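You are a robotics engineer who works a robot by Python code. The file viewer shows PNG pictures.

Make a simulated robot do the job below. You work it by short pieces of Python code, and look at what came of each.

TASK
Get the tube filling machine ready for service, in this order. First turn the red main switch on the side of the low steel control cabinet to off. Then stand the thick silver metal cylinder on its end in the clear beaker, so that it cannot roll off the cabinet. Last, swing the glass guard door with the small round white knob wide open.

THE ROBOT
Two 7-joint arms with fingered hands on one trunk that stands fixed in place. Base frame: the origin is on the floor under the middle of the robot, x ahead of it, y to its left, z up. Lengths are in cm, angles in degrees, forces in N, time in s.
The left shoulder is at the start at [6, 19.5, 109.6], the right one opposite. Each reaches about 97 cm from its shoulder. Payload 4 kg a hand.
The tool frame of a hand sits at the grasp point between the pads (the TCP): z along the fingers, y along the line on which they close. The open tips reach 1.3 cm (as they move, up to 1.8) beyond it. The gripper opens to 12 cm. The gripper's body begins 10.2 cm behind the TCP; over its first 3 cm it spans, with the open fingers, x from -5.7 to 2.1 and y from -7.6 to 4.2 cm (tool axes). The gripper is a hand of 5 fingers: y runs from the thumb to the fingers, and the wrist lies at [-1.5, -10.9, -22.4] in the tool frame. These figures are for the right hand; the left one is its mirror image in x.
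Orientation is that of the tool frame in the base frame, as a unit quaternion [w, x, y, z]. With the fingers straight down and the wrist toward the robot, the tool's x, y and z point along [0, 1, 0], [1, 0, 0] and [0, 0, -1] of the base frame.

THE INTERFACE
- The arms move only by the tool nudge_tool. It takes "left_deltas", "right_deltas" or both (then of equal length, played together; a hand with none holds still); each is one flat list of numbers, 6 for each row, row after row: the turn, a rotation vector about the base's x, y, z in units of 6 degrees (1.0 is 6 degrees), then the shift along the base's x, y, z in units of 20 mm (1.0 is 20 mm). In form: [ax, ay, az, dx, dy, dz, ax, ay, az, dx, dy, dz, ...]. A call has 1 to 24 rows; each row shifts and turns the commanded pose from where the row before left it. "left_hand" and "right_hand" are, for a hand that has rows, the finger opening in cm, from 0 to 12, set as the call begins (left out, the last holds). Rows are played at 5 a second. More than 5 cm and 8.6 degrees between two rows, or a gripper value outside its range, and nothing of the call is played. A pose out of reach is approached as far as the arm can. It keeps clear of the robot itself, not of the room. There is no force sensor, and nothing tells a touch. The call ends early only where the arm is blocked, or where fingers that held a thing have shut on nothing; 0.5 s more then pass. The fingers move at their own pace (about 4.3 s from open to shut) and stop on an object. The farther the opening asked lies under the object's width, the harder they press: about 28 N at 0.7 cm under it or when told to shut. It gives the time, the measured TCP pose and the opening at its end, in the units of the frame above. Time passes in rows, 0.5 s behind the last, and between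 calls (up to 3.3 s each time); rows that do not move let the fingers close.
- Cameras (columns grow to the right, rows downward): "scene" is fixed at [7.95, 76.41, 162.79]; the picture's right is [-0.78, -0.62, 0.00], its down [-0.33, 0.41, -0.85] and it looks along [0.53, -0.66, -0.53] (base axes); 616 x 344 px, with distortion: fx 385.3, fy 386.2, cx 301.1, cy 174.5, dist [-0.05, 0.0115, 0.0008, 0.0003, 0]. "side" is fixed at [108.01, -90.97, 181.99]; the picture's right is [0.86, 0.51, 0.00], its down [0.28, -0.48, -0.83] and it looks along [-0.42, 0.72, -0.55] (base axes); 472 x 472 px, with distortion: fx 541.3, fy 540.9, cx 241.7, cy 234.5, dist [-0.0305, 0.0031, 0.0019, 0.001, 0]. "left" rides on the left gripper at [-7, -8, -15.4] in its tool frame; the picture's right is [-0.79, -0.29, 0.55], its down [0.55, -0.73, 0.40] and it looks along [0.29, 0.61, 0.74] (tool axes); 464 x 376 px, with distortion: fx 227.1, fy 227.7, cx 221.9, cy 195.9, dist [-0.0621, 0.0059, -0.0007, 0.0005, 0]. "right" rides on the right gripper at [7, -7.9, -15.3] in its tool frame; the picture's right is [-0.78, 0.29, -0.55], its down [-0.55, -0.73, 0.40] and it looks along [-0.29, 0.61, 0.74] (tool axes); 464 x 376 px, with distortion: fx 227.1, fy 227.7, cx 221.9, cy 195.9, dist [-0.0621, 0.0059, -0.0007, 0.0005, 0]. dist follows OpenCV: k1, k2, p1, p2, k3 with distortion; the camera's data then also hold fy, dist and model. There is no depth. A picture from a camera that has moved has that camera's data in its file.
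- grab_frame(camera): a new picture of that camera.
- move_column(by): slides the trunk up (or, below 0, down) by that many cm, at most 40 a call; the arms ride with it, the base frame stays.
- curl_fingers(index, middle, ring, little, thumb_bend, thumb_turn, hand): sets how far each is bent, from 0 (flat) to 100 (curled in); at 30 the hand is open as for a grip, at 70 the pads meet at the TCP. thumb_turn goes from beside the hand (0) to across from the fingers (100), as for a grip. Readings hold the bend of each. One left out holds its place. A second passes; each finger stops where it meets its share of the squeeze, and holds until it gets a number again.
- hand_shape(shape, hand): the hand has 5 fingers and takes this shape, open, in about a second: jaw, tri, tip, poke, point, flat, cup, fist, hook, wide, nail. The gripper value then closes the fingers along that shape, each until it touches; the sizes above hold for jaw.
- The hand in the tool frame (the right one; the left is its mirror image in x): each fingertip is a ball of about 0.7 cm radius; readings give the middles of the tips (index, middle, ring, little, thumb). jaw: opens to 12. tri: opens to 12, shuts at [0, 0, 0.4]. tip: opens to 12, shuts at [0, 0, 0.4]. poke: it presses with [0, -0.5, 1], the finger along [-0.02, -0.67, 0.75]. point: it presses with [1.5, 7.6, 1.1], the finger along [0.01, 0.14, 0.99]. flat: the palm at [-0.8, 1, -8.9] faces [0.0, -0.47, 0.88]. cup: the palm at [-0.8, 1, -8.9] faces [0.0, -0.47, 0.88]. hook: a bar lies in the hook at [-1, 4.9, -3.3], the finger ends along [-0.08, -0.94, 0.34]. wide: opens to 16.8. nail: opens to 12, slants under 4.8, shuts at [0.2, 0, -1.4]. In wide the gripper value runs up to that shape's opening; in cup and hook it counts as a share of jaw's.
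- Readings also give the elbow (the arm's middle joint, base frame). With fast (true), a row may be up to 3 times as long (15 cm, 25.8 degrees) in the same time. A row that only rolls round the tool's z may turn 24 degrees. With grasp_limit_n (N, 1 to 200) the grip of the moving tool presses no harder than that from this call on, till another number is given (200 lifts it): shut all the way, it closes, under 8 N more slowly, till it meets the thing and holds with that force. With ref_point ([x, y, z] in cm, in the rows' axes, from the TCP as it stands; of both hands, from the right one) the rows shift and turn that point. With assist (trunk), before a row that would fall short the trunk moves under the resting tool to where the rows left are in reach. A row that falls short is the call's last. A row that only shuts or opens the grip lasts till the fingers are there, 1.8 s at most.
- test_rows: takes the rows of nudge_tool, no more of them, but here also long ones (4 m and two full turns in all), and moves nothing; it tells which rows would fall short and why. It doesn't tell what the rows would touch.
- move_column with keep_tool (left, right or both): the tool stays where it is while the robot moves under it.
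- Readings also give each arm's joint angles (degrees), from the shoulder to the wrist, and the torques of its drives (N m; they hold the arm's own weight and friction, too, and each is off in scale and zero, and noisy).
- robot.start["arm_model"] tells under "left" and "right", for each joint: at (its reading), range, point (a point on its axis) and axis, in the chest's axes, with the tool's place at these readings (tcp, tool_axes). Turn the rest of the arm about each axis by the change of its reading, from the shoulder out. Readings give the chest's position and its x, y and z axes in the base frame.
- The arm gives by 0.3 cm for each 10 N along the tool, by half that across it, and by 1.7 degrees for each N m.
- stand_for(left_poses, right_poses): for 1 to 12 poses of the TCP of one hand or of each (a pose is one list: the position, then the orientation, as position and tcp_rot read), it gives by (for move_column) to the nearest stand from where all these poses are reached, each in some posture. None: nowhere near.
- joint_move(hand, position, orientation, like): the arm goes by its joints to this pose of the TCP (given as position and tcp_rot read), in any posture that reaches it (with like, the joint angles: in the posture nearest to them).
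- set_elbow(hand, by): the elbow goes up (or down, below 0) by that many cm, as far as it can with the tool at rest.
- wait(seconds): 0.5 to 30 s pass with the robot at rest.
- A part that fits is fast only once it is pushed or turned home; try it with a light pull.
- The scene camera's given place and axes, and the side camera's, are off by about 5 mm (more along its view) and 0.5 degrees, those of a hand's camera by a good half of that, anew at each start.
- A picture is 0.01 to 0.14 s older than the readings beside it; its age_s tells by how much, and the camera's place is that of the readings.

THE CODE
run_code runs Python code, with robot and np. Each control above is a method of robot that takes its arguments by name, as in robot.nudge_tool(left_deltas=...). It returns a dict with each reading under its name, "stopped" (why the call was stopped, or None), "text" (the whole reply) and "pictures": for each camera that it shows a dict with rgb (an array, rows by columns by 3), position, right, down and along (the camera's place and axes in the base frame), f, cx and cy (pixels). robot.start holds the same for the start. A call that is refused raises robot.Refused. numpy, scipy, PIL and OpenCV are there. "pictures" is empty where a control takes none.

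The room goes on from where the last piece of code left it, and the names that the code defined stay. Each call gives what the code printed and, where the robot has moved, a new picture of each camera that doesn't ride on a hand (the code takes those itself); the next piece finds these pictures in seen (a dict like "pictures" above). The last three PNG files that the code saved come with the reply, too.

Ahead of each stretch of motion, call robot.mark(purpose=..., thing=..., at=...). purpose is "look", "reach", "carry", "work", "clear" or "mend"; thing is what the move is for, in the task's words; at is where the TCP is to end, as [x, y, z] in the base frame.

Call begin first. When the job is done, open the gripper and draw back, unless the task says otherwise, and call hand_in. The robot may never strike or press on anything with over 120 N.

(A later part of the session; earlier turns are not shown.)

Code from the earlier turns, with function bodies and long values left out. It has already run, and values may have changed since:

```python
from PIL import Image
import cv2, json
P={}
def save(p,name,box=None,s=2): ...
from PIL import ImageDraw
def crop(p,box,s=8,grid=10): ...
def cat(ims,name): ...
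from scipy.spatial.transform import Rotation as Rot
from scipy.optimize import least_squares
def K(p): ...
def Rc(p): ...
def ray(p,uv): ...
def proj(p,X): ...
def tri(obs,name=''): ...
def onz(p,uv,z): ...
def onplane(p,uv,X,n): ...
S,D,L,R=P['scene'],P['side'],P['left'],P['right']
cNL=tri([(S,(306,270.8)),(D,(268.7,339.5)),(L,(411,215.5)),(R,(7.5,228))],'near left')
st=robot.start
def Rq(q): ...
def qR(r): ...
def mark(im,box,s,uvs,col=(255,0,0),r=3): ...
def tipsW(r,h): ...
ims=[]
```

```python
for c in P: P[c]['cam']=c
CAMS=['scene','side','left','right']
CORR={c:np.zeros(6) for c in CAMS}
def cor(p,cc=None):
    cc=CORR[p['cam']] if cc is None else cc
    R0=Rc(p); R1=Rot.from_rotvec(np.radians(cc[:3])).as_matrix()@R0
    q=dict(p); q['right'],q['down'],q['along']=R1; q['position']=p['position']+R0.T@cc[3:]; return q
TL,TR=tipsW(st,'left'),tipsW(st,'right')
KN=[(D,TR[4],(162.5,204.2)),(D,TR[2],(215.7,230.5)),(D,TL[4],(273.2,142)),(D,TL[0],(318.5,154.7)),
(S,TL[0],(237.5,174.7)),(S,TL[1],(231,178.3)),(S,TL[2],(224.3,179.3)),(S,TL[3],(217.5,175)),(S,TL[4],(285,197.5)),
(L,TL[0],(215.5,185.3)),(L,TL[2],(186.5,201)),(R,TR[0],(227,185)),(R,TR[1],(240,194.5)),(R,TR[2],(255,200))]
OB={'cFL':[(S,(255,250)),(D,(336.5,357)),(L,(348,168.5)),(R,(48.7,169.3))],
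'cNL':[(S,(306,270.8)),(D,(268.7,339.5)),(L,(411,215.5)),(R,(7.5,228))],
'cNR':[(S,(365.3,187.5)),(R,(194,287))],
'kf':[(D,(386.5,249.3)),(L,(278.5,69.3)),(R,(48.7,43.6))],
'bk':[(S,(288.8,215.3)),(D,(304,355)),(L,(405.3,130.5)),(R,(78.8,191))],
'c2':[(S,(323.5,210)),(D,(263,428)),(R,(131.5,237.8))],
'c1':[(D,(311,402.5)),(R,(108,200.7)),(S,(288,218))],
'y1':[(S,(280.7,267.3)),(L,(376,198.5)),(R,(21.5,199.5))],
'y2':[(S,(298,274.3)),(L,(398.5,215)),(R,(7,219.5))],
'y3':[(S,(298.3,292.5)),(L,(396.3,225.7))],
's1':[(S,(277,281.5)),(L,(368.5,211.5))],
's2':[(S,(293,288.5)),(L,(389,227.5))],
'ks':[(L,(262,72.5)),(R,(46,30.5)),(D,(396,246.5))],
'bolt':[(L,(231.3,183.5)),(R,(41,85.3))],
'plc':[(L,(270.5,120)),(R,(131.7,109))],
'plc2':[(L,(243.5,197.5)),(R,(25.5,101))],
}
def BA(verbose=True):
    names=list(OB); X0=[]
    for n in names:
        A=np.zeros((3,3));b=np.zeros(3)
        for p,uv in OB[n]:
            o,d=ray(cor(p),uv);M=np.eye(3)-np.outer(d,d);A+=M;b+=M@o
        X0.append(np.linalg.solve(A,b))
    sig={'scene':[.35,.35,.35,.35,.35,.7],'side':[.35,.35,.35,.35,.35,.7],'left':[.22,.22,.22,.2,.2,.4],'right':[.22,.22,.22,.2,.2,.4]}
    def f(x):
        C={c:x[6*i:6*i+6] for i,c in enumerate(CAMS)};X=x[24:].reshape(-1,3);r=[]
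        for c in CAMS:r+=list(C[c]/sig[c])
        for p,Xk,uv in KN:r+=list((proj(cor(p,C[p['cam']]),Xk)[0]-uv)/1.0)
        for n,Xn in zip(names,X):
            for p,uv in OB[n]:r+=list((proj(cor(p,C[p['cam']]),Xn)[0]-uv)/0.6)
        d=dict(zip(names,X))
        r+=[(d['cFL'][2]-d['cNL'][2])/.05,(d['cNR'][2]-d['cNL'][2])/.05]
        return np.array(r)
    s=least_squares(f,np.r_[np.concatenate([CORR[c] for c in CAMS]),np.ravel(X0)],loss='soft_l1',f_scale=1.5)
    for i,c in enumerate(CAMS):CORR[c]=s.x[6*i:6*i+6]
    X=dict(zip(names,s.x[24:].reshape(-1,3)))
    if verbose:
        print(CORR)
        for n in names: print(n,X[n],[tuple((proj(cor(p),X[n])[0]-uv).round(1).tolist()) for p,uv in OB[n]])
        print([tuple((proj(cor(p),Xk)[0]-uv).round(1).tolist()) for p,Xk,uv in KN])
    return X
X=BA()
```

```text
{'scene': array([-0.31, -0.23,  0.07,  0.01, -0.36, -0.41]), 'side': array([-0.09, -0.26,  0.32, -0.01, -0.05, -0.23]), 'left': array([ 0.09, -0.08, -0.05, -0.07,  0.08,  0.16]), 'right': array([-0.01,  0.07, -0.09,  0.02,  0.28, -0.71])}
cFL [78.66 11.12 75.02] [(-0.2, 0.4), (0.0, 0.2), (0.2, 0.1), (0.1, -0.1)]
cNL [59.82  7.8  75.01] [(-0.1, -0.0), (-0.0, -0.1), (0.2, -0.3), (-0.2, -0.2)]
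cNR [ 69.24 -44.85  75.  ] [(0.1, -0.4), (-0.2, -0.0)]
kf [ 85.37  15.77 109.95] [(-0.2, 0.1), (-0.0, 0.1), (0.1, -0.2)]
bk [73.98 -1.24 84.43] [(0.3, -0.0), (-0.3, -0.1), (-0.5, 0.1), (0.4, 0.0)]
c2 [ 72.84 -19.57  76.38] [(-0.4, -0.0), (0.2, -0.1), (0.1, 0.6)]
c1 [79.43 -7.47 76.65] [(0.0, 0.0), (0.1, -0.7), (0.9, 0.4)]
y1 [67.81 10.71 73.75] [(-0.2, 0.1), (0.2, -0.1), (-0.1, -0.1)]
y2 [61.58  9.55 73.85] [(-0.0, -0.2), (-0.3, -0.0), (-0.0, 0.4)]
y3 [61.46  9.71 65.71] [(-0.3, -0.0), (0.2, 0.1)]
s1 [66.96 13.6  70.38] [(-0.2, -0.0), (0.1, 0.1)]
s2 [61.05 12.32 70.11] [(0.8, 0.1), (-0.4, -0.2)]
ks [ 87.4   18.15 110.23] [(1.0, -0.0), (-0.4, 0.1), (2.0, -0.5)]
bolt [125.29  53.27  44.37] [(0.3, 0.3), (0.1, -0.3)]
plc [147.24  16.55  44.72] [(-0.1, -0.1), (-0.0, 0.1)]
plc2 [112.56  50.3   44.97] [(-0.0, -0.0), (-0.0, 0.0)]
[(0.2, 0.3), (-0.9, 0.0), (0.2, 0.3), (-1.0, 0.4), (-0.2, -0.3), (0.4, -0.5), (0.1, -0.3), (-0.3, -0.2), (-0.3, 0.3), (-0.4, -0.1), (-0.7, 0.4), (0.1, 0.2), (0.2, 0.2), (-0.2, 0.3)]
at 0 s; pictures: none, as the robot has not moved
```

```python
def grab(c,n=1):
    ps=[robot.grab_frame(camera=c)['pictures'][c] for i in range(n)]
    p=dict(ps[0]);p['cam']=c;p['rgb']=np.mean([q['rgb'] for q in ps],0).round().astype(np.uint8);return p
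nd=np.array([.697,.717,0])
for uv in [(307.5,215),(306,231),(315,223)]: print(onplane(cor(D),uv,X['ks'],nd))
for uv in [(334,225),(312,310),(317,334),(340,226),(233,349),(233,338)]: print(uv,onplane(cor(L),uv,X['ks'],nd),onz(cor(L),uv,0))
print(robot.grab_frame(camera='scene')['text'])
S2=grab('scene',6);L2=grab('left',6);D2=grab('side',6)
def enh(im,lo=None,hi=None):
    a=np.array(im).astype(float);lo=np.percentile(a,1) if lo is None else lo;hi=np.percentile(a,99) if hi is None else hi
    return Image.fromarray(np.clip((a-lo)/(hi-lo)*255,0,255).astype(np.uint8))
enh(crop(S2,(268,258,312,300),20)).save('a.png')
enh(crop(L2,(0,200,400,376),4,20)).save('b.png')
enh(crop(D2,(210,0,472,400),3,20),40,170).save('c.png')
```

```text
[48.83 55.65 87.14]
[48.76 55.72 80.61]
[53.55 51.06 87.93]
(334, 225) [84.07 21.39 25.44] [92.88 20.52  0.  ]
(312, 310) [55.96 48.72 27.3 ] [58.6  54.55  0.  ]
(317, 334) [47.6  56.84  4.08] [47.67 57.81  0.  ]
(340, 226) [86.78 18.76 11.76] [90.66 18.16  0.  ]
(233, 349) [49.39 55.11 87.73] [ 56.58 107.98   0.  ]
(233, 338) [51.16 53.38 89.33] [ 62.02 105.82   0.  ]
taken
at 0 s; pictures: a.png, b.png, c.png
```

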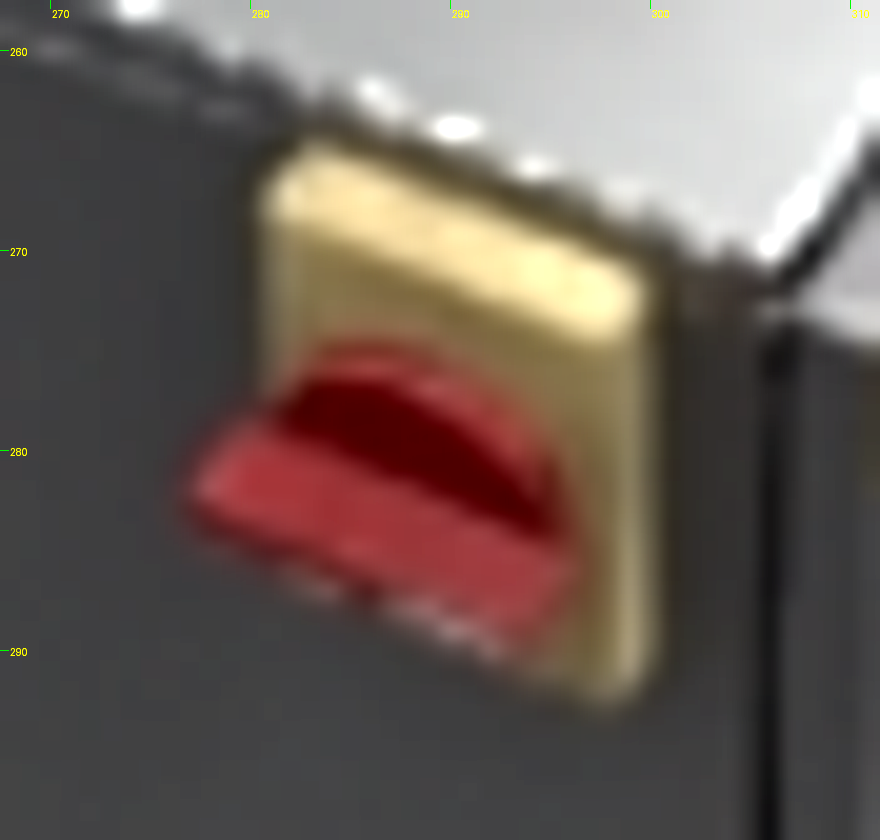

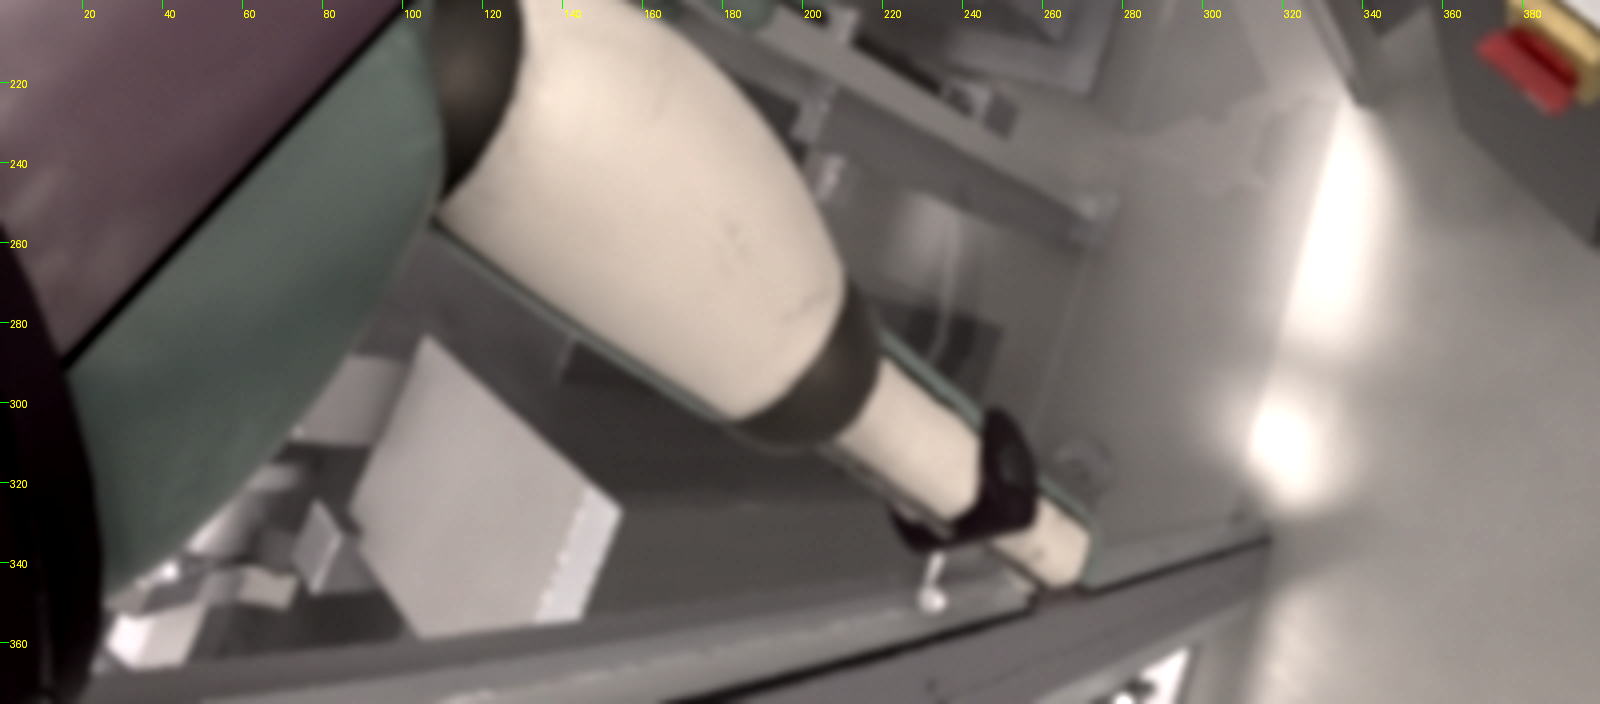

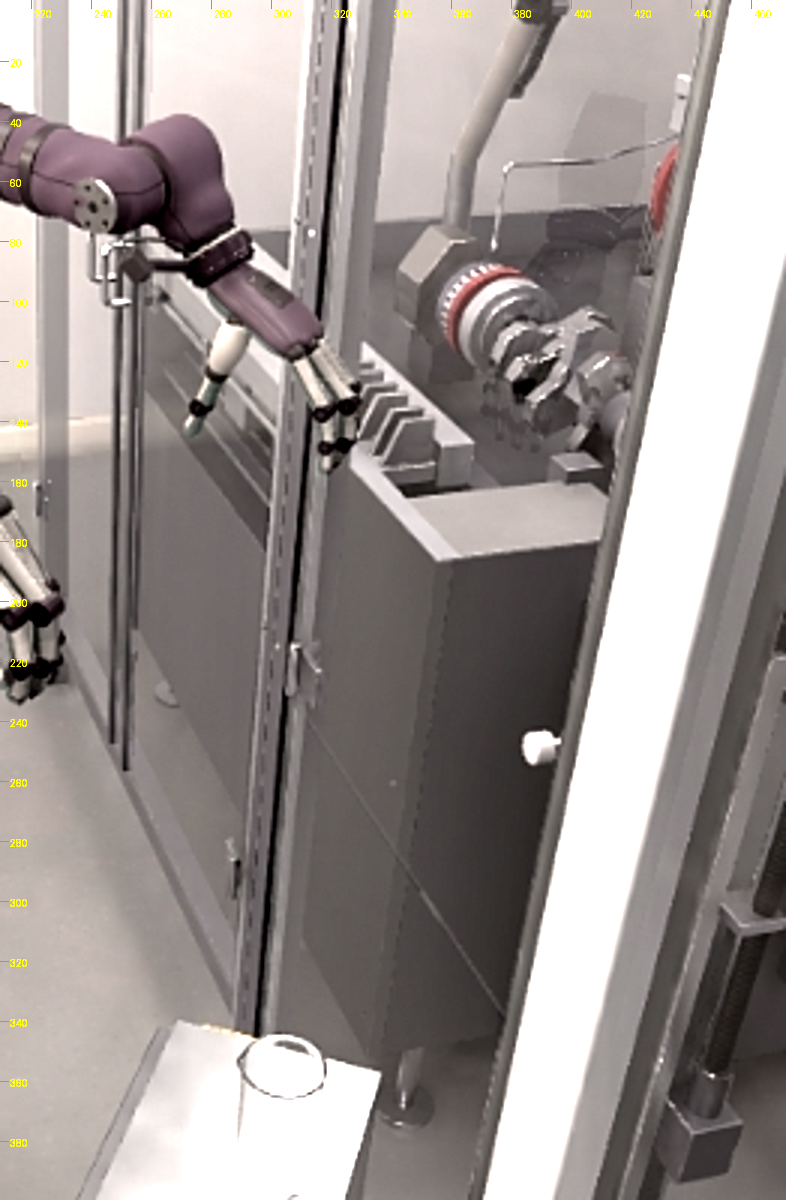

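```python
print(tri([(cor(D),(307.7,214.8)),(cor(L),(232.5,349))],'hinge top'))
for uv in [(315,243),(345,288),(377,337)]: print('door bottom',onplane(cor(D),uv,X['ks'],nd))
AM=st['arm_model']
def fk(h,q,cz):
    m=AM[h];pts=np.array(m['point'],float);ax=np.array(m['axis'],float)
    Rm=np.eye(3);t=np.zeros(3);PP=[];AA=[]
    for i in range(7):
        p=Rm@pts[i]+t;a=Rm@ax[i];a/=np.linalg.norm(a);PP.append(p);AA.append(a)
        Ri=cv2.Rodrigues(a*np.radians(q[i]-m['at'][i]))[0]
        Rm=Ri@Rm;t=Ri@(t-p)+p
    o=np.array([0.15,0,cz])
    return Rm@np.array(m['tcp'])+t+o,Rm@np.array(m['tool_axes']).T,np.array(PP)+o,np.array(AA)
def ik(h,q,cz,p,Rm,it=60,qn=None,kn=0.0):
    q=np.array(q,float);rg=np.array(AM[h]['range'])
    for k in range(it):
        t,Rr,PP,AA=fk(h,q,cz)
        e=np.r_[(p-t)/30,Rot.from_matrix(Rm@Rr.T).as_rotvec()]
        J=np.vstack([np.cross(AA,t-PP).T/30,AA.T])
        Ji=J.T@np.linalg.inv(J@J.T+1e-4*np.eye(6));dq=Ji@e
        if qn is not None and k<it-10: dq+=(np.eye(7)-Ji@J)@np.radians(qn-q)*kn
        m=np.abs(dq).max()
        if m>.2:dq*=.2/m
        q=np.clip(q+np.degrees(dq),rg[:,0]+1,rg[:,1]-1)
        if np.linalg.norm(e)<1e-4 and qn is None:break
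    t,Rr,PP,AA=fk(h,q,cz)
    return q,np.linalg.norm(p-t),np.degrees(np.linalg.norm(Rot.from_matrix(Rm@Rr.T).as_rotvec())),PP
def frame(z,y):
    z=np.array(z,float);z/=np.linalg.norm(z);y=np.array(y,float);y-=z*(y@z);y/=np.linalg.norm(y)
    return np.array([np.cross(y,z),y,z]).T
def rv(a,deg): return Rot.from_rotvec(np.array(a,float)/np.linalg.norm(a)*np.radians(deg)).as_matrix()
def interp(p0,R0,p1,R1,n):
    w=Rot.from_matrix(R1@R0.T).as_rotvec()
    return [(p0+(p1-p0)*s,Rot.from_rotvec(w*s).as_matrix()@R0) for s in np.arange(1,n+1)/n]
Z=np.array([0,0,1.]);ca=np.radians(10.05);ex=np.array([np.cos(ca),np.sin(ca),0]);ns=np.array([-np.sin(ca),np.cos(ca),0])
SW=np.array([64.65,10.15,69.8])
def dglass(p): return (X['ks']-p)@nd
def sim(h,q,cz,path,every=3):
    for i,(p,Rm) in enumerate(path):
        q,e,er,PP=ik(h,q,cz,p,Rm)
        if i%every==every-1 or i==len(path)-1: print(i,p.round(0),q.round(0),round(e,1),round(er,1),'elb',PP[3].round(0),'wr',PP[5].round(0),'gl',dglass(PP[5]).round(0))
    return q
for cz in [70,60]:
  for beta in [20]:
    q=np.array(st['left_joint angles']);p0,R0,_,_=fk('left',q,cz)
    Rg=frame(-ns*np.cos(np.radians(beta))+ex*np.sin(np.radians(beta)),Z);pg=SW+ns*2.2-ex*1.3
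    print(cz,beta)
    q=sim('left',q,cz,interp(p0,R0,pg,Rg,12),4)
    q=sim('left',q,cz,[(SW+rv(ns,a)@(pg-SW),rv(ns,a)@Rg) for a in range(10,91,10)])
```

```text
hinge top [49.29 55.09 87.73] [array([ 0.4, -0.2]), array([0.7, 0.4])]
[49.29 55.09 87.73]
door bottom [54.62 50.02 80.98]
door bottom [71.75 33.37 80.48]
door bottom [86.55 18.98 79.79]
70 20
3 [56. 25. 78.] [-25. -10. -27. 113.  33.  20. -52.] 0.0 0.0 elb [  4.  34. 102.] wr [38. 36. 92.] gl 21.0
7 [60. 19. 74.] [ -31.   23.  -64.  114.  113.   83. -125.] 0.0 0.0 elb [ 21.  26. 102.] wr [42. 36. 75.] gl 19.0
11 [63. 12. 70.] [   2.   48.  -26.   94.  121.  114. -142.] 0.0 0.0 elb [34. 29. 89.] wr [53. 32. 59.] gl 14.0
2 [63. 12. 70.] [  -1.   37.  -27.  105.  121.   94. -120.] 0.0 0.0 elb [30. 30. 94.] wr [49. 31. 64.] gl 17.0
5 [64. 12. 71.] [ -7.  27. -30. 108. 114.  68. -91.] 0.0 0.0 elb [25. 29. 98.] wr [48. 31. 71.] gl 18.0
8 [64. 12. 71.] [-14.  23. -31. 101.  91.  49. -46.] 0.0 0.0 elb [ 23.  28. 100.] wr [50. 32. 77.] gl 17.0
60 20
3 [56. 25. 72.] [-20. -11. -19. 111.  25.  22. -42.] 0.0 0.0 elb [ 3. 34. 92.] wr [38. 36. 85.] gl 21.0
7 [60. 19. 71.] [ -42.   13.  -69.  110.  106.   71. -118.] 0.0 0.0 elb [15. 28. 93.] wr [42. 36. 72.] gl 19.0
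11 [63. 12. 70.] [ -15.   40.  -45.   98.  131.  114. -129.] 0.0 0.0 elb [30. 24. 85.] wr [53. 32. 59.] gl 14.0
2 [63. 12. 70.] [ -23.   29.  -49.  106.  125.   90. -107.] 0.0 0.0 elb [25. 25. 90.] wr [49. 31. 64.] gl 17.0
5 [64. 12. 71.] [-31.  20. -52. 105. 110.  63. -76.] 0.0 0.0 elb [20. 26. 92.] wr [48. 31. 71.] gl 18.0
8 [64. 12. 71.] [-39.  20. -54.  95.  83.  50. -27.] 0.0 0.0 elb [19. 25. 93.] wr [50. 32. 77.] gl 17.0
at 0 s; pictures: none, as the robot has not moved
```

```python
def rows_of(p0,R0,path):
    out=[]
    for p,Rm in path:
        out+=list(np.degrees(Rot.from_matrix(Rm@R0.T).as_rotvec())/6)+list((p-p0)/2);p0,R0=p,Rm
    return [float(v) for v in out]
def pose(r,h): return np.array(r[h+'_position'],float),Rq(r[h+'_tcp_rot']).as_matrix()
def swgrip(beta,gam,r=1.3,d=2.2):
    Rg=frame(-ns*np.cos(np.radians(beta))+ex*np.sin(np.radians(beta)),Z); Rg=rv(Rg[:,0],gam)@Rg
    return SW+ns*d-ex*r,Rg
cz=69.5
for beta,gam in [(20,0),(20,15),(30,15)]:
    pg,Rg=swgrip(beta,gam);print(beta,gam,Rg[:,2])
    p0,R0=pose(st,'left');p0=p0-40*Z
    path=interp(p0,R0,pg,Rg,12)+[(SW+rv(ns,a)@(pg-SW),rv(ns,a)@Rg) for a in range(10,91,10)]
    q=sim('left',st['left_joint angles'],cz,path,4)
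    print(robot.test_rows(left_deltas=rows_of(p0,R0,path))['text'])
H=np.array([49.3,55.1,110])
kp=np.array([86,16.4,110.])
for al in [-30,-15]:
    Rk=frame(rv(Z,al)@nd,Z);print('door',al)
    q2=sim('left',q,cz,interp(*path[-1],kp,Rk,12),12)
    sim('left',q2,cz,[(H+rv(Z,-a)@(kp-H),rv(Z,-a)@Rk) for a in range(5,91,5)])
```

```text
20 0 [ 0.5  -0.87  0.  ]
3 [56. 25. 78.] [-24. -10. -25. 113.  33.  21. -52.] 0.0 0.0 elb [  4.  34. 102.] wr [39. 36. 92.] gl 21.0
7 [60. 19. 74.] [ -27.   20.  -59.  113.  111.   80. -126.] 0.0 0.0 elb [ 20.  27. 101.] wr [42. 36. 75.] gl 18.0
11 [63. 12. 70.] [   1.   47.  -27.   94.  121.  114. -142.] 0.0 0.0 elb [34. 29. 89.] wr [53. 32. 59.] gl 14.0
15 [63. 12. 71.] [  -4.   33.  -29.  107.  120.   85. -111.] 0.0 0.0 elb [28. 29. 96.] wr [48. 31. 66.] gl 18.0
19 [64. 12. 71.] [-13.  23. -31. 104. 100.  53. -62.] 0.0 0.0 elb [23. 28. 99.] wr [49. 31. 75.] gl 17.0
20 [64. 12. 71.] [-15.  23. -32. 101.  91.  49. -45.] 0.0 0.0 elb [ 23.  28. 100.] wr [50. 32. 77.] gl 17.0
every row is in reach
left fingertips at the last pose, as now bent (base frame): [[70.9, 12.7, 111.5], [70.8, 13.3, 109.9], [70.7, 14.3, 108.5], [70.4, 16.5, 107.7], [57.6, 10.8, 111.0]]
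20 15 [ 0.48 -0.84 -0.26]
3 [56. 25. 78.] [-14.  -8. -14. 111.  23.  24. -42.] 0.0 0.0 elb [  5.  33. 102.] wr [40. 36. 93.] gl 21.0
7 [60. 19. 74.] [ -16.   11.  -38.  109.   95.   61. -120.] 0.0 0.0 elb [ 16.  31. 102.] wr [43. 36. 79.] gl 18.0
11 [63. 12. 70.] [  -2.   39.  -30.   96.  111.  100. -139.] 0.0 0.0 elb [31. 29. 93.] wr [52. 34. 65.] gl 13.0
15 [63. 12. 71.] [ -9.  31. -33.  99. 105.  77. -98.] 0.0 0.0 elb [27. 28. 97.] wr [51. 34. 71.] gl 14.0
19 [64. 12. 71.] [-15.  31. -37.  90.  86.  65. -45.] 0.0 0.0 elb [26. 26. 98.] wr [54. 34. 77.] gl 12.0
20 [64. 12. 71.] [-16.  32. -38.  86.  81.  66. -32.] 0.0 0.0 elb [27. 25. 97.] wr [56. 35. 78.] gl 10.0
every row is in reach
left fingertips at the last pose, as now bent (base frame): [[70.8, 11.1, 110.9], [70.7, 11.6, 109.3], [70.8, 12.7, 107.9], [70.9, 14.8, 107.1], [57.5, 12.4, 111.6]]
30 15 [ 0.62 -0.74 -0.26]
3 [56. 25. 78.] [-14.  -9. -12. 115.  12.  18. -30.] 0.0 0.0 elb [  4.  33. 102.] wr [39. 34. 94.] gl 22.0
7 [60. 19. 74.] [ -45.   13.  -70.  115.  105.   60. -125.] 0.0 0.0 elb [ 15.  27. 103.] wr [41. 34. 80.] gl 21.0
11 [63. 12. 70.] [ -19.   42.  -51.  107.  127.  105. -141.] 0.0 0.0 elb [31. 23. 95.] wr [48. 32. 65.] gl 17.0
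15 [63. 12. 71.] [-30.  31. -56. 105. 112.  74. -99.] 0.0 0.0 elb [25. 23. 99.] wr [48. 32. 74.] gl 18.0
19 [64. 12. 71.] [-34.  35. -60.  90.  87.  66. -42.] 0.0 0.0 elb [26. 20. 99.] wr [54. 33. 81.] gl 13.0
20 [64. 12. 71.] [-33.  38. -60.  85.  82.  70. -28.] 0.0 0.0 elb [27. 19. 98.] wr [56. 33. 82.] gl 11.0
every row is in reach
left fingertips at the last pose, as now bent (base frame): [[70.8, 11.1, 110.5], [70.7, 12.0, 109.1], [70.7, 13.2, 107.8], [70.8, 15.5, 107.4], [57.5, 12.3, 111.9]]
door -30
11 [ 86.  16. 110.] [ -40.   86. -142.   55.  163.    4.  -64.] 0.0 0.0 elb [34.  2. 82.] wr [64. 12. 99.] gl 21.0
2 [ 75.   8. 110.] [ -54.   98. -146.   87.  163.   31.  -60.] 3.4 5.0 elb [29. -7. 77.] wr [53. 10. 98.] gl 30.0
5 [ 62.   3. 110.] [ -72.   96. -145.  109.  163.   54.  -66.] 1.6 3.8 elb [ 19. -12.  80.] wr [40. 11. 99.] gl 38.0
8 [ 48.   2. 110.] [ -93.   85. -146.  124.  156.   74.  -73.] 0.0 0.0 elb [  7. -11.  87.] wr [29. 14. 99.] gl 44.0
11 [ 34.   4. 110.] [-128.   65. -146.  132.  131.   79.  -88.] 9.5 11.3 elb [-11.   2.  95.] wr [21. 16. 97.] gl 47.0
14 [ 21.  10. 110.] [-128.   69. -146.  137.  106.  110.  -67.] 26.4 48.3 elb [-12.   0.  93.] wr [19. 18. 94.] gl 48.0
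17 [ 11.  18. 110.] [-128.   60. -146.  134.   85.  114.  -69.] 32.9 60.7 elb [-10.   4.  97.] wr [20. 22. 94.] gl 44.0
door -15
11 [ 86.  16. 110.] [ -29.   92. -146.   46.    0.   15.  103.] 0.0 0.0 elb [38.  6. 76.] wr [66.  6. 99.] gl 23.0
2 [ 75.   8. 110.] [ -50.  104. -140.   83.    7.  -12.   95.] 0.0 0.0 elb [30. -6. 73.] wr [53.  4. 99.] gl 35.0
5 [ 62.   3. 110.] [ -72.  105. -132.  110.    2.  -36.   95.] 0.0 0.0 elb [ 20. -13.  74.] wr [39.  4. 99.] gl 43.0
8 [ 48.   2. 110.] [ -89.  101. -133.  131.   -7.  -59.   98.] 0.0 0.0 elb [  9. -15.  78.] wr [27.  9. 99.] gl 49.0
11 [ 34.   4. 110.] [-103.   92. -144.  145.  -24.  -81.   99.] 0.0 0.0 elb [  0. -13.  83.] wr [15. 16. 99.] gl 52.0
14 [ 21.  10. 110.] [-128.   80. -146.  146.  -54.  -91.   91.] 16.1 23.2 elb [-13.  -4.  88.] wr [ 13.  17. 102.] gl 53.0
17 [ 11.  18. 110.] [-128.   63. -146.  146. -129. -114.   76.] 35.8 88.3 elb [-11.   2.  96.] wr [23. 17. 98.] gl 46.0
at 0 s; pictures: scene, side
```

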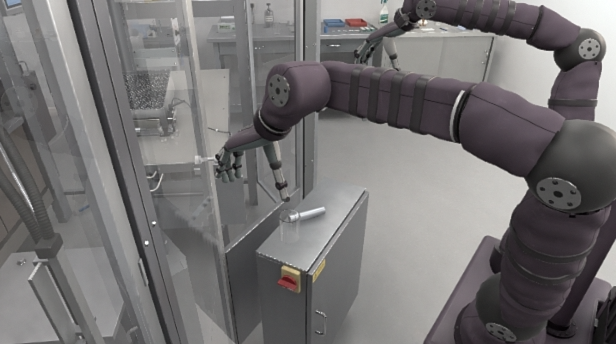

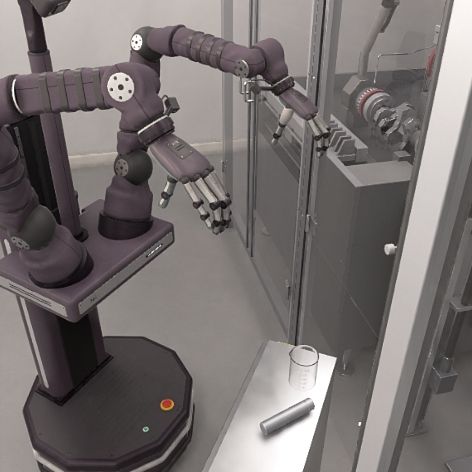

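```python
robot.mark(purpose='reach',thing='red main switch',at=[53.2,32.2,82.1])
r=robot.move_column(by=-40);print(r['text'])
L1=grab('left',4);R1=grab('right',4)
save(L1,'a.png');save(R1,'b.png')
u=proj(cor(L1),SW)[0].astype(int);print(u)
b=(u[0]-55,u[1]-55,u[0]+45,u[1]+55);enh(crop(L1,b,8)).save('c.png')
```

```text
time: 5.5
left_position: [53.17, 32.09, 82.3]
left_tcp_rot: [-0.001, 0.707, 0.707, -0.001]
left_gripper_width: 11.94
left_shape: jaw
left_bend: [30.0, 30.0, 30.0, 30.0, 30.0, 97.0]
left_fingertips: [[-0.64, 6.74, 0.48], [1.04, 6.71, 0.48], [2.77, 6.82, -0.04], [4.34, 6.87, -1.77], [0.0, -6.65, 0.17]]
left_joint angles: [0.4, -6.3, 6.9, 103.3, -25.9, 49.1, 11.2]
left_joint torques: [-3.59, -9.54, 4.29, -9.16, -0.98, -1.01, -0.06]
left_elbow: [6.12, 31.37, 103.18]
right_position: [57.17, -21.69, 90.77]
right_tcp_rot: [-0.001, 0.707, 0.708, 0.0]
right_gripper_width: 11.95
right_shape: jaw
right_bend: [30.0, 30.0, 30.0, 30.0, 30.0, 97.0]
right_fingertips: [[0.62, 6.66, 0.52], [-1.13, 6.65, 0.51], [-2.76, 6.83, 0.08], [-4.27, 6.91, -1.78], [-0.01, -6.67, 0.23]]
right_joint angles: [-9.8, 3.7, 14.4, 86.6, -34.4, 63.9, 25.4]
right_joint torques: [-3.64, -10.66, 4.25, -8.47, -1.2, -0.64, 0.3]
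right_elbow: [11.81, -29.54, 103.11]
trunk travel left (down, up): [-11.8, 47.2]
chest position: [0.14, -0.02, 69.57]
chest axes: [[1.0, 0.0, -0.0012], [0.0, 1.0, -0.0002], [0.0012, 0.0002, 1.0]]
[387 104]
at 6 s; pictures: scene, side, a.png, b.png, c.png
```

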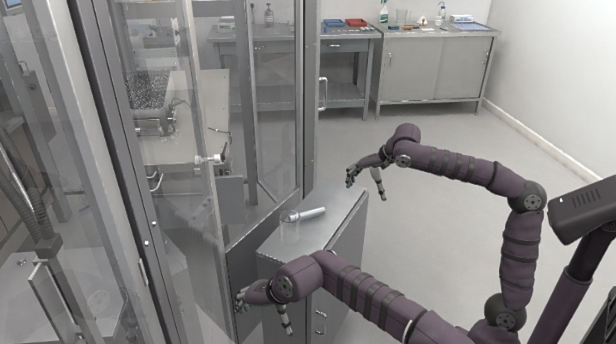

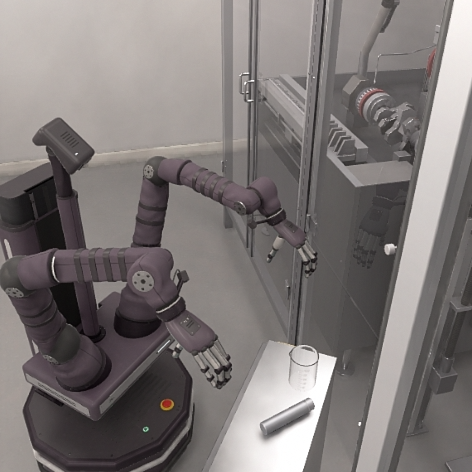

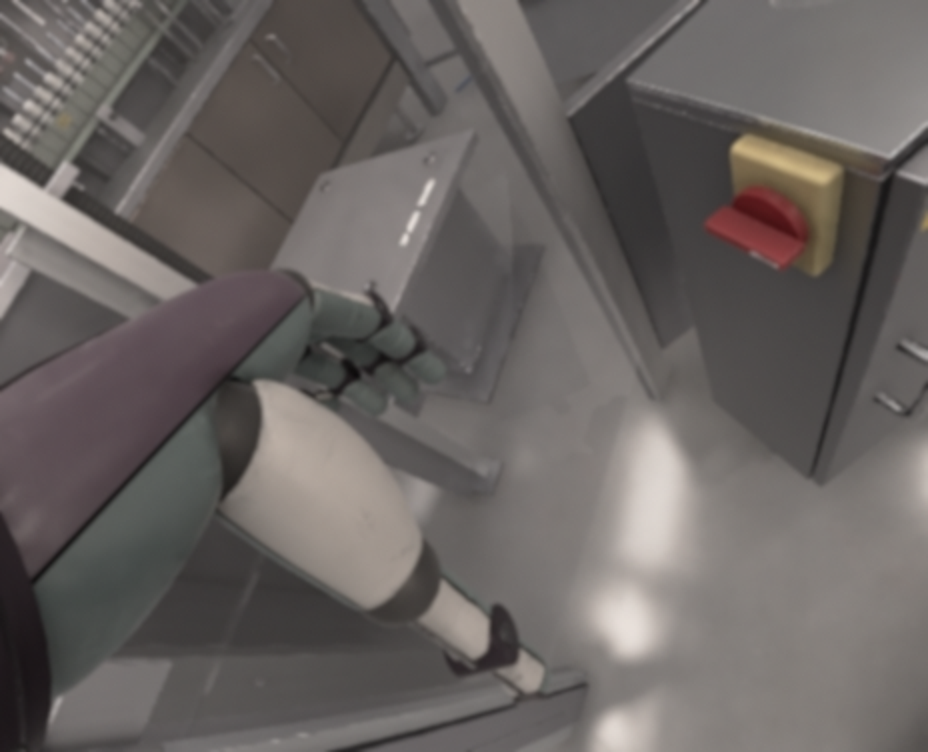

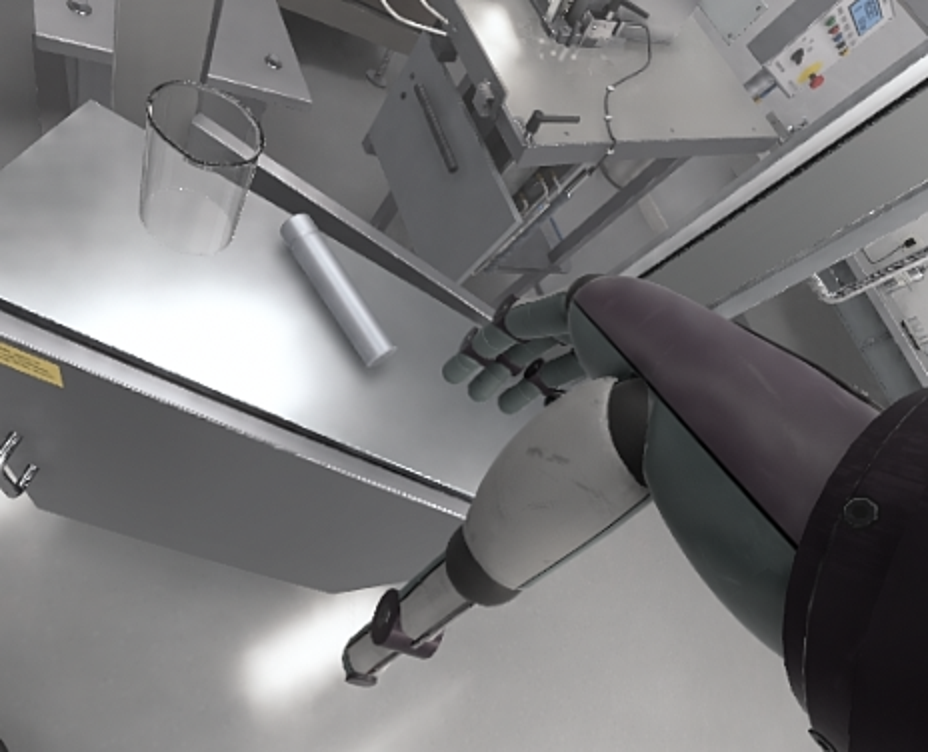

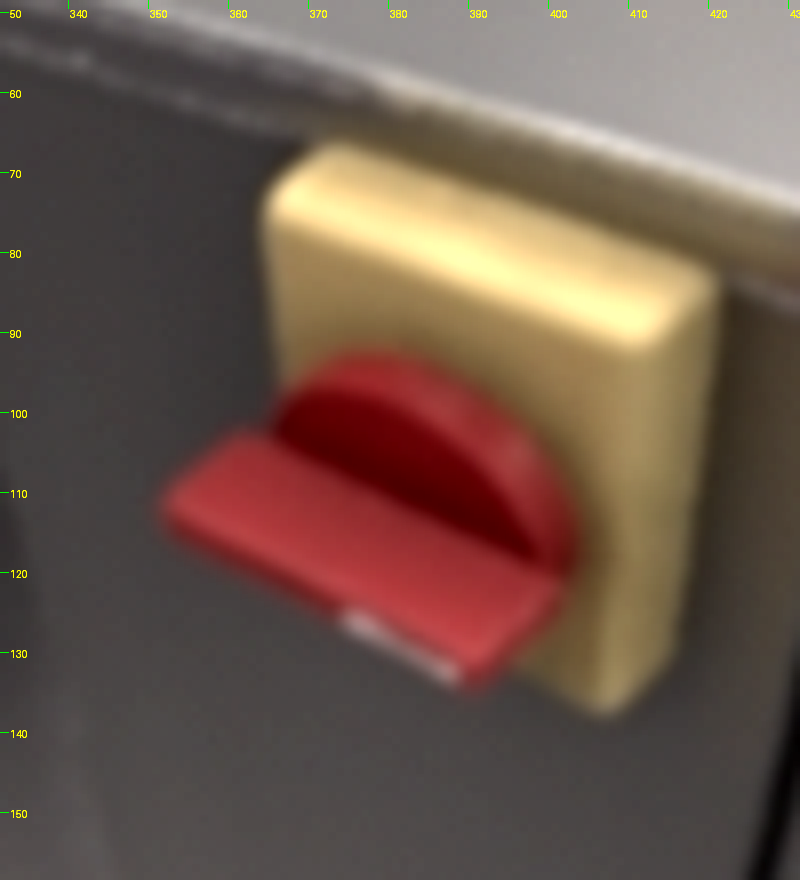

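```python
S1=grab('scene',4);D1=grab('side',4)
OB['s1'].append((L1,(351.5,111.5)));OB['s2'].append((L1,(391,131.5)))
OB['cFL']+= [(L1,(313.5,40.5)),(R1,(46,49.3))]
OB['cNL']+= [(L1,(443,79.5))]
OB['bolt']+=[(R1,(39,4))]
OB['plc']+=[(L1,(238,65)),(R1,(156,50.5))]
X=BA()
def loc(p): return np.array([(p-SW)@ex,(p-SW)@ns,p[2]])
zt=(X['s1'][2]+X['s2'][2])/2
for uv in [(351.5,111.5),(361.5,102),(402,121),(391,131.5)]: print(loc(onz(cor(L1),uv,zt)))
print(loc(onplane(cor(L1),(390,135),X['s2'],ns)),loc(onplane(cor(L1),(381.5,129.5),X['s2'],ns)))
for uv in [(364.5,74),(412,91),(407,138.5)]: print('plate',loc(onplane(cor(L1),uv,SW,ns)))
print(loc(X['cFL']),loc(X['cNL']))
crop(R1,(55,25,215,195),6).save('a.png')
cat([crop(S1,(185,140,235,180),12),crop(D1,(370,230,410,270),12)],'b.png')
save(S1,'c.png',s=2.5)
```

```text
{'scene': array([-0.31, -0.23,  0.01,  0.05, -0.34, -0.71]), 'side': array([ 0.02, -0.24,  0.29,  0.02, -0.17, -0.86]), 'left': array([ 0.14,  0.04,  0.11, -0.02,  0.05, -0.05]), 'right': array([ 0.07, -0.28, -0.06, -0.13,  0.25, -0.89])}
cFL [78.91 10.88 74.76] [(-0.1, 0.2), (0.1, 0.7), (0.6, -0.3), (0.4, -0.1), (-0.4, -0.3), (-1.0, 0.2)]
cNL [59.94  7.62 74.76] [(-0.1, -0.2), (-0.0, 0.0), (0.1, -0.4), (-0.1, -0.1), (0.0, 0.2)]
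cNR [ 69.34 -45.28  74.76] [(0.2, -0.5), (-0.2, -0.1)]
kf [ 85.55  15.72 109.89] [(-0.3, 0.0), (0.2, 0.4), (0.4, -0.5)]
bk [74.14 -1.41 84.26] [(0.2, -0.1), (-0.3, -0.1), (-0.4, 0.3), (0.5, -0.1)]
c2 [ 72.97 -19.81  76.17] [(-0.4, -0.1), (0.1, -0.1), (0.1, 0.6)]
c1 [79.6  -7.68 76.43] [(-0.0, 0.1), (0.0, -0.8), (0.8, 0.3)]
y1 [67.97 10.57 73.44] [(-0.3, 0.1), (0.3, -0.1), (-0.1, -0.1)]
y2 [61.71  9.4  73.55] [(-0.0, -0.2), (-0.3, -0.0), (-0.0, 0.5)]
y3 [61.59  9.54 65.34] [(-0.3, -0.0), (0.2, 0.1)]
s1 [67.16 13.47 69.85] [(-0.3, 0.4), (0.1, 0.2), (0.1, -0.2)]
s2 [61.22 12.24 69.62] [(0.6, 0.5), (-0.9, -0.1), (0.2, -0.2)]
ks [ 87.52  18.07 110.18] [(1.6, 0.1), (-0.2, 0.0), (1.6, -0.6)]
bolt [128.06  54.72  40.94] [(0.2, 0.8), (0.4, -0.1), (0.0, -0.2)]
plc [150.67  16.39  41.63] [(0.2, 0.1), (0.8, 0.5), (-1.3, -0.2), (-0.6, 0.2)]
plc2 [114.1   51.04  42.86] [(0.0, 0.0), (0.0, -0.0)]
[(0.6, 0.2), (-0.8, -0.3), (0.1, 0.1), (-1.4, 0.2), (-0.1, -0.3), (0.5, -0.5), (0.2, -0.2), (-0.1, -0.1), (-0.4, 0.2), (-0.4, 0.0), (-0.4, 0.2), (0.1, 0.3), (0.1, 0.2), (-0.4, 0.2)]
[ 3.11  2.8  69.73]
[ 3.17  0.95 69.73]
[-2.99  0.95 69.73]
[-3.07  2.75 69.73]
[-2.85  2.65 68.74] [-1.6   2.65 68.94]
plate [ 3.13  0.   73.82]
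plate [-3.18  0.   73.9 ]
plate [-3.16 -0.   65.1 ]
[14.17 -1.77 74.76] [-5.08 -1.67 74.76]
at 6 s; pictures: a.png, b.png, c.png
```

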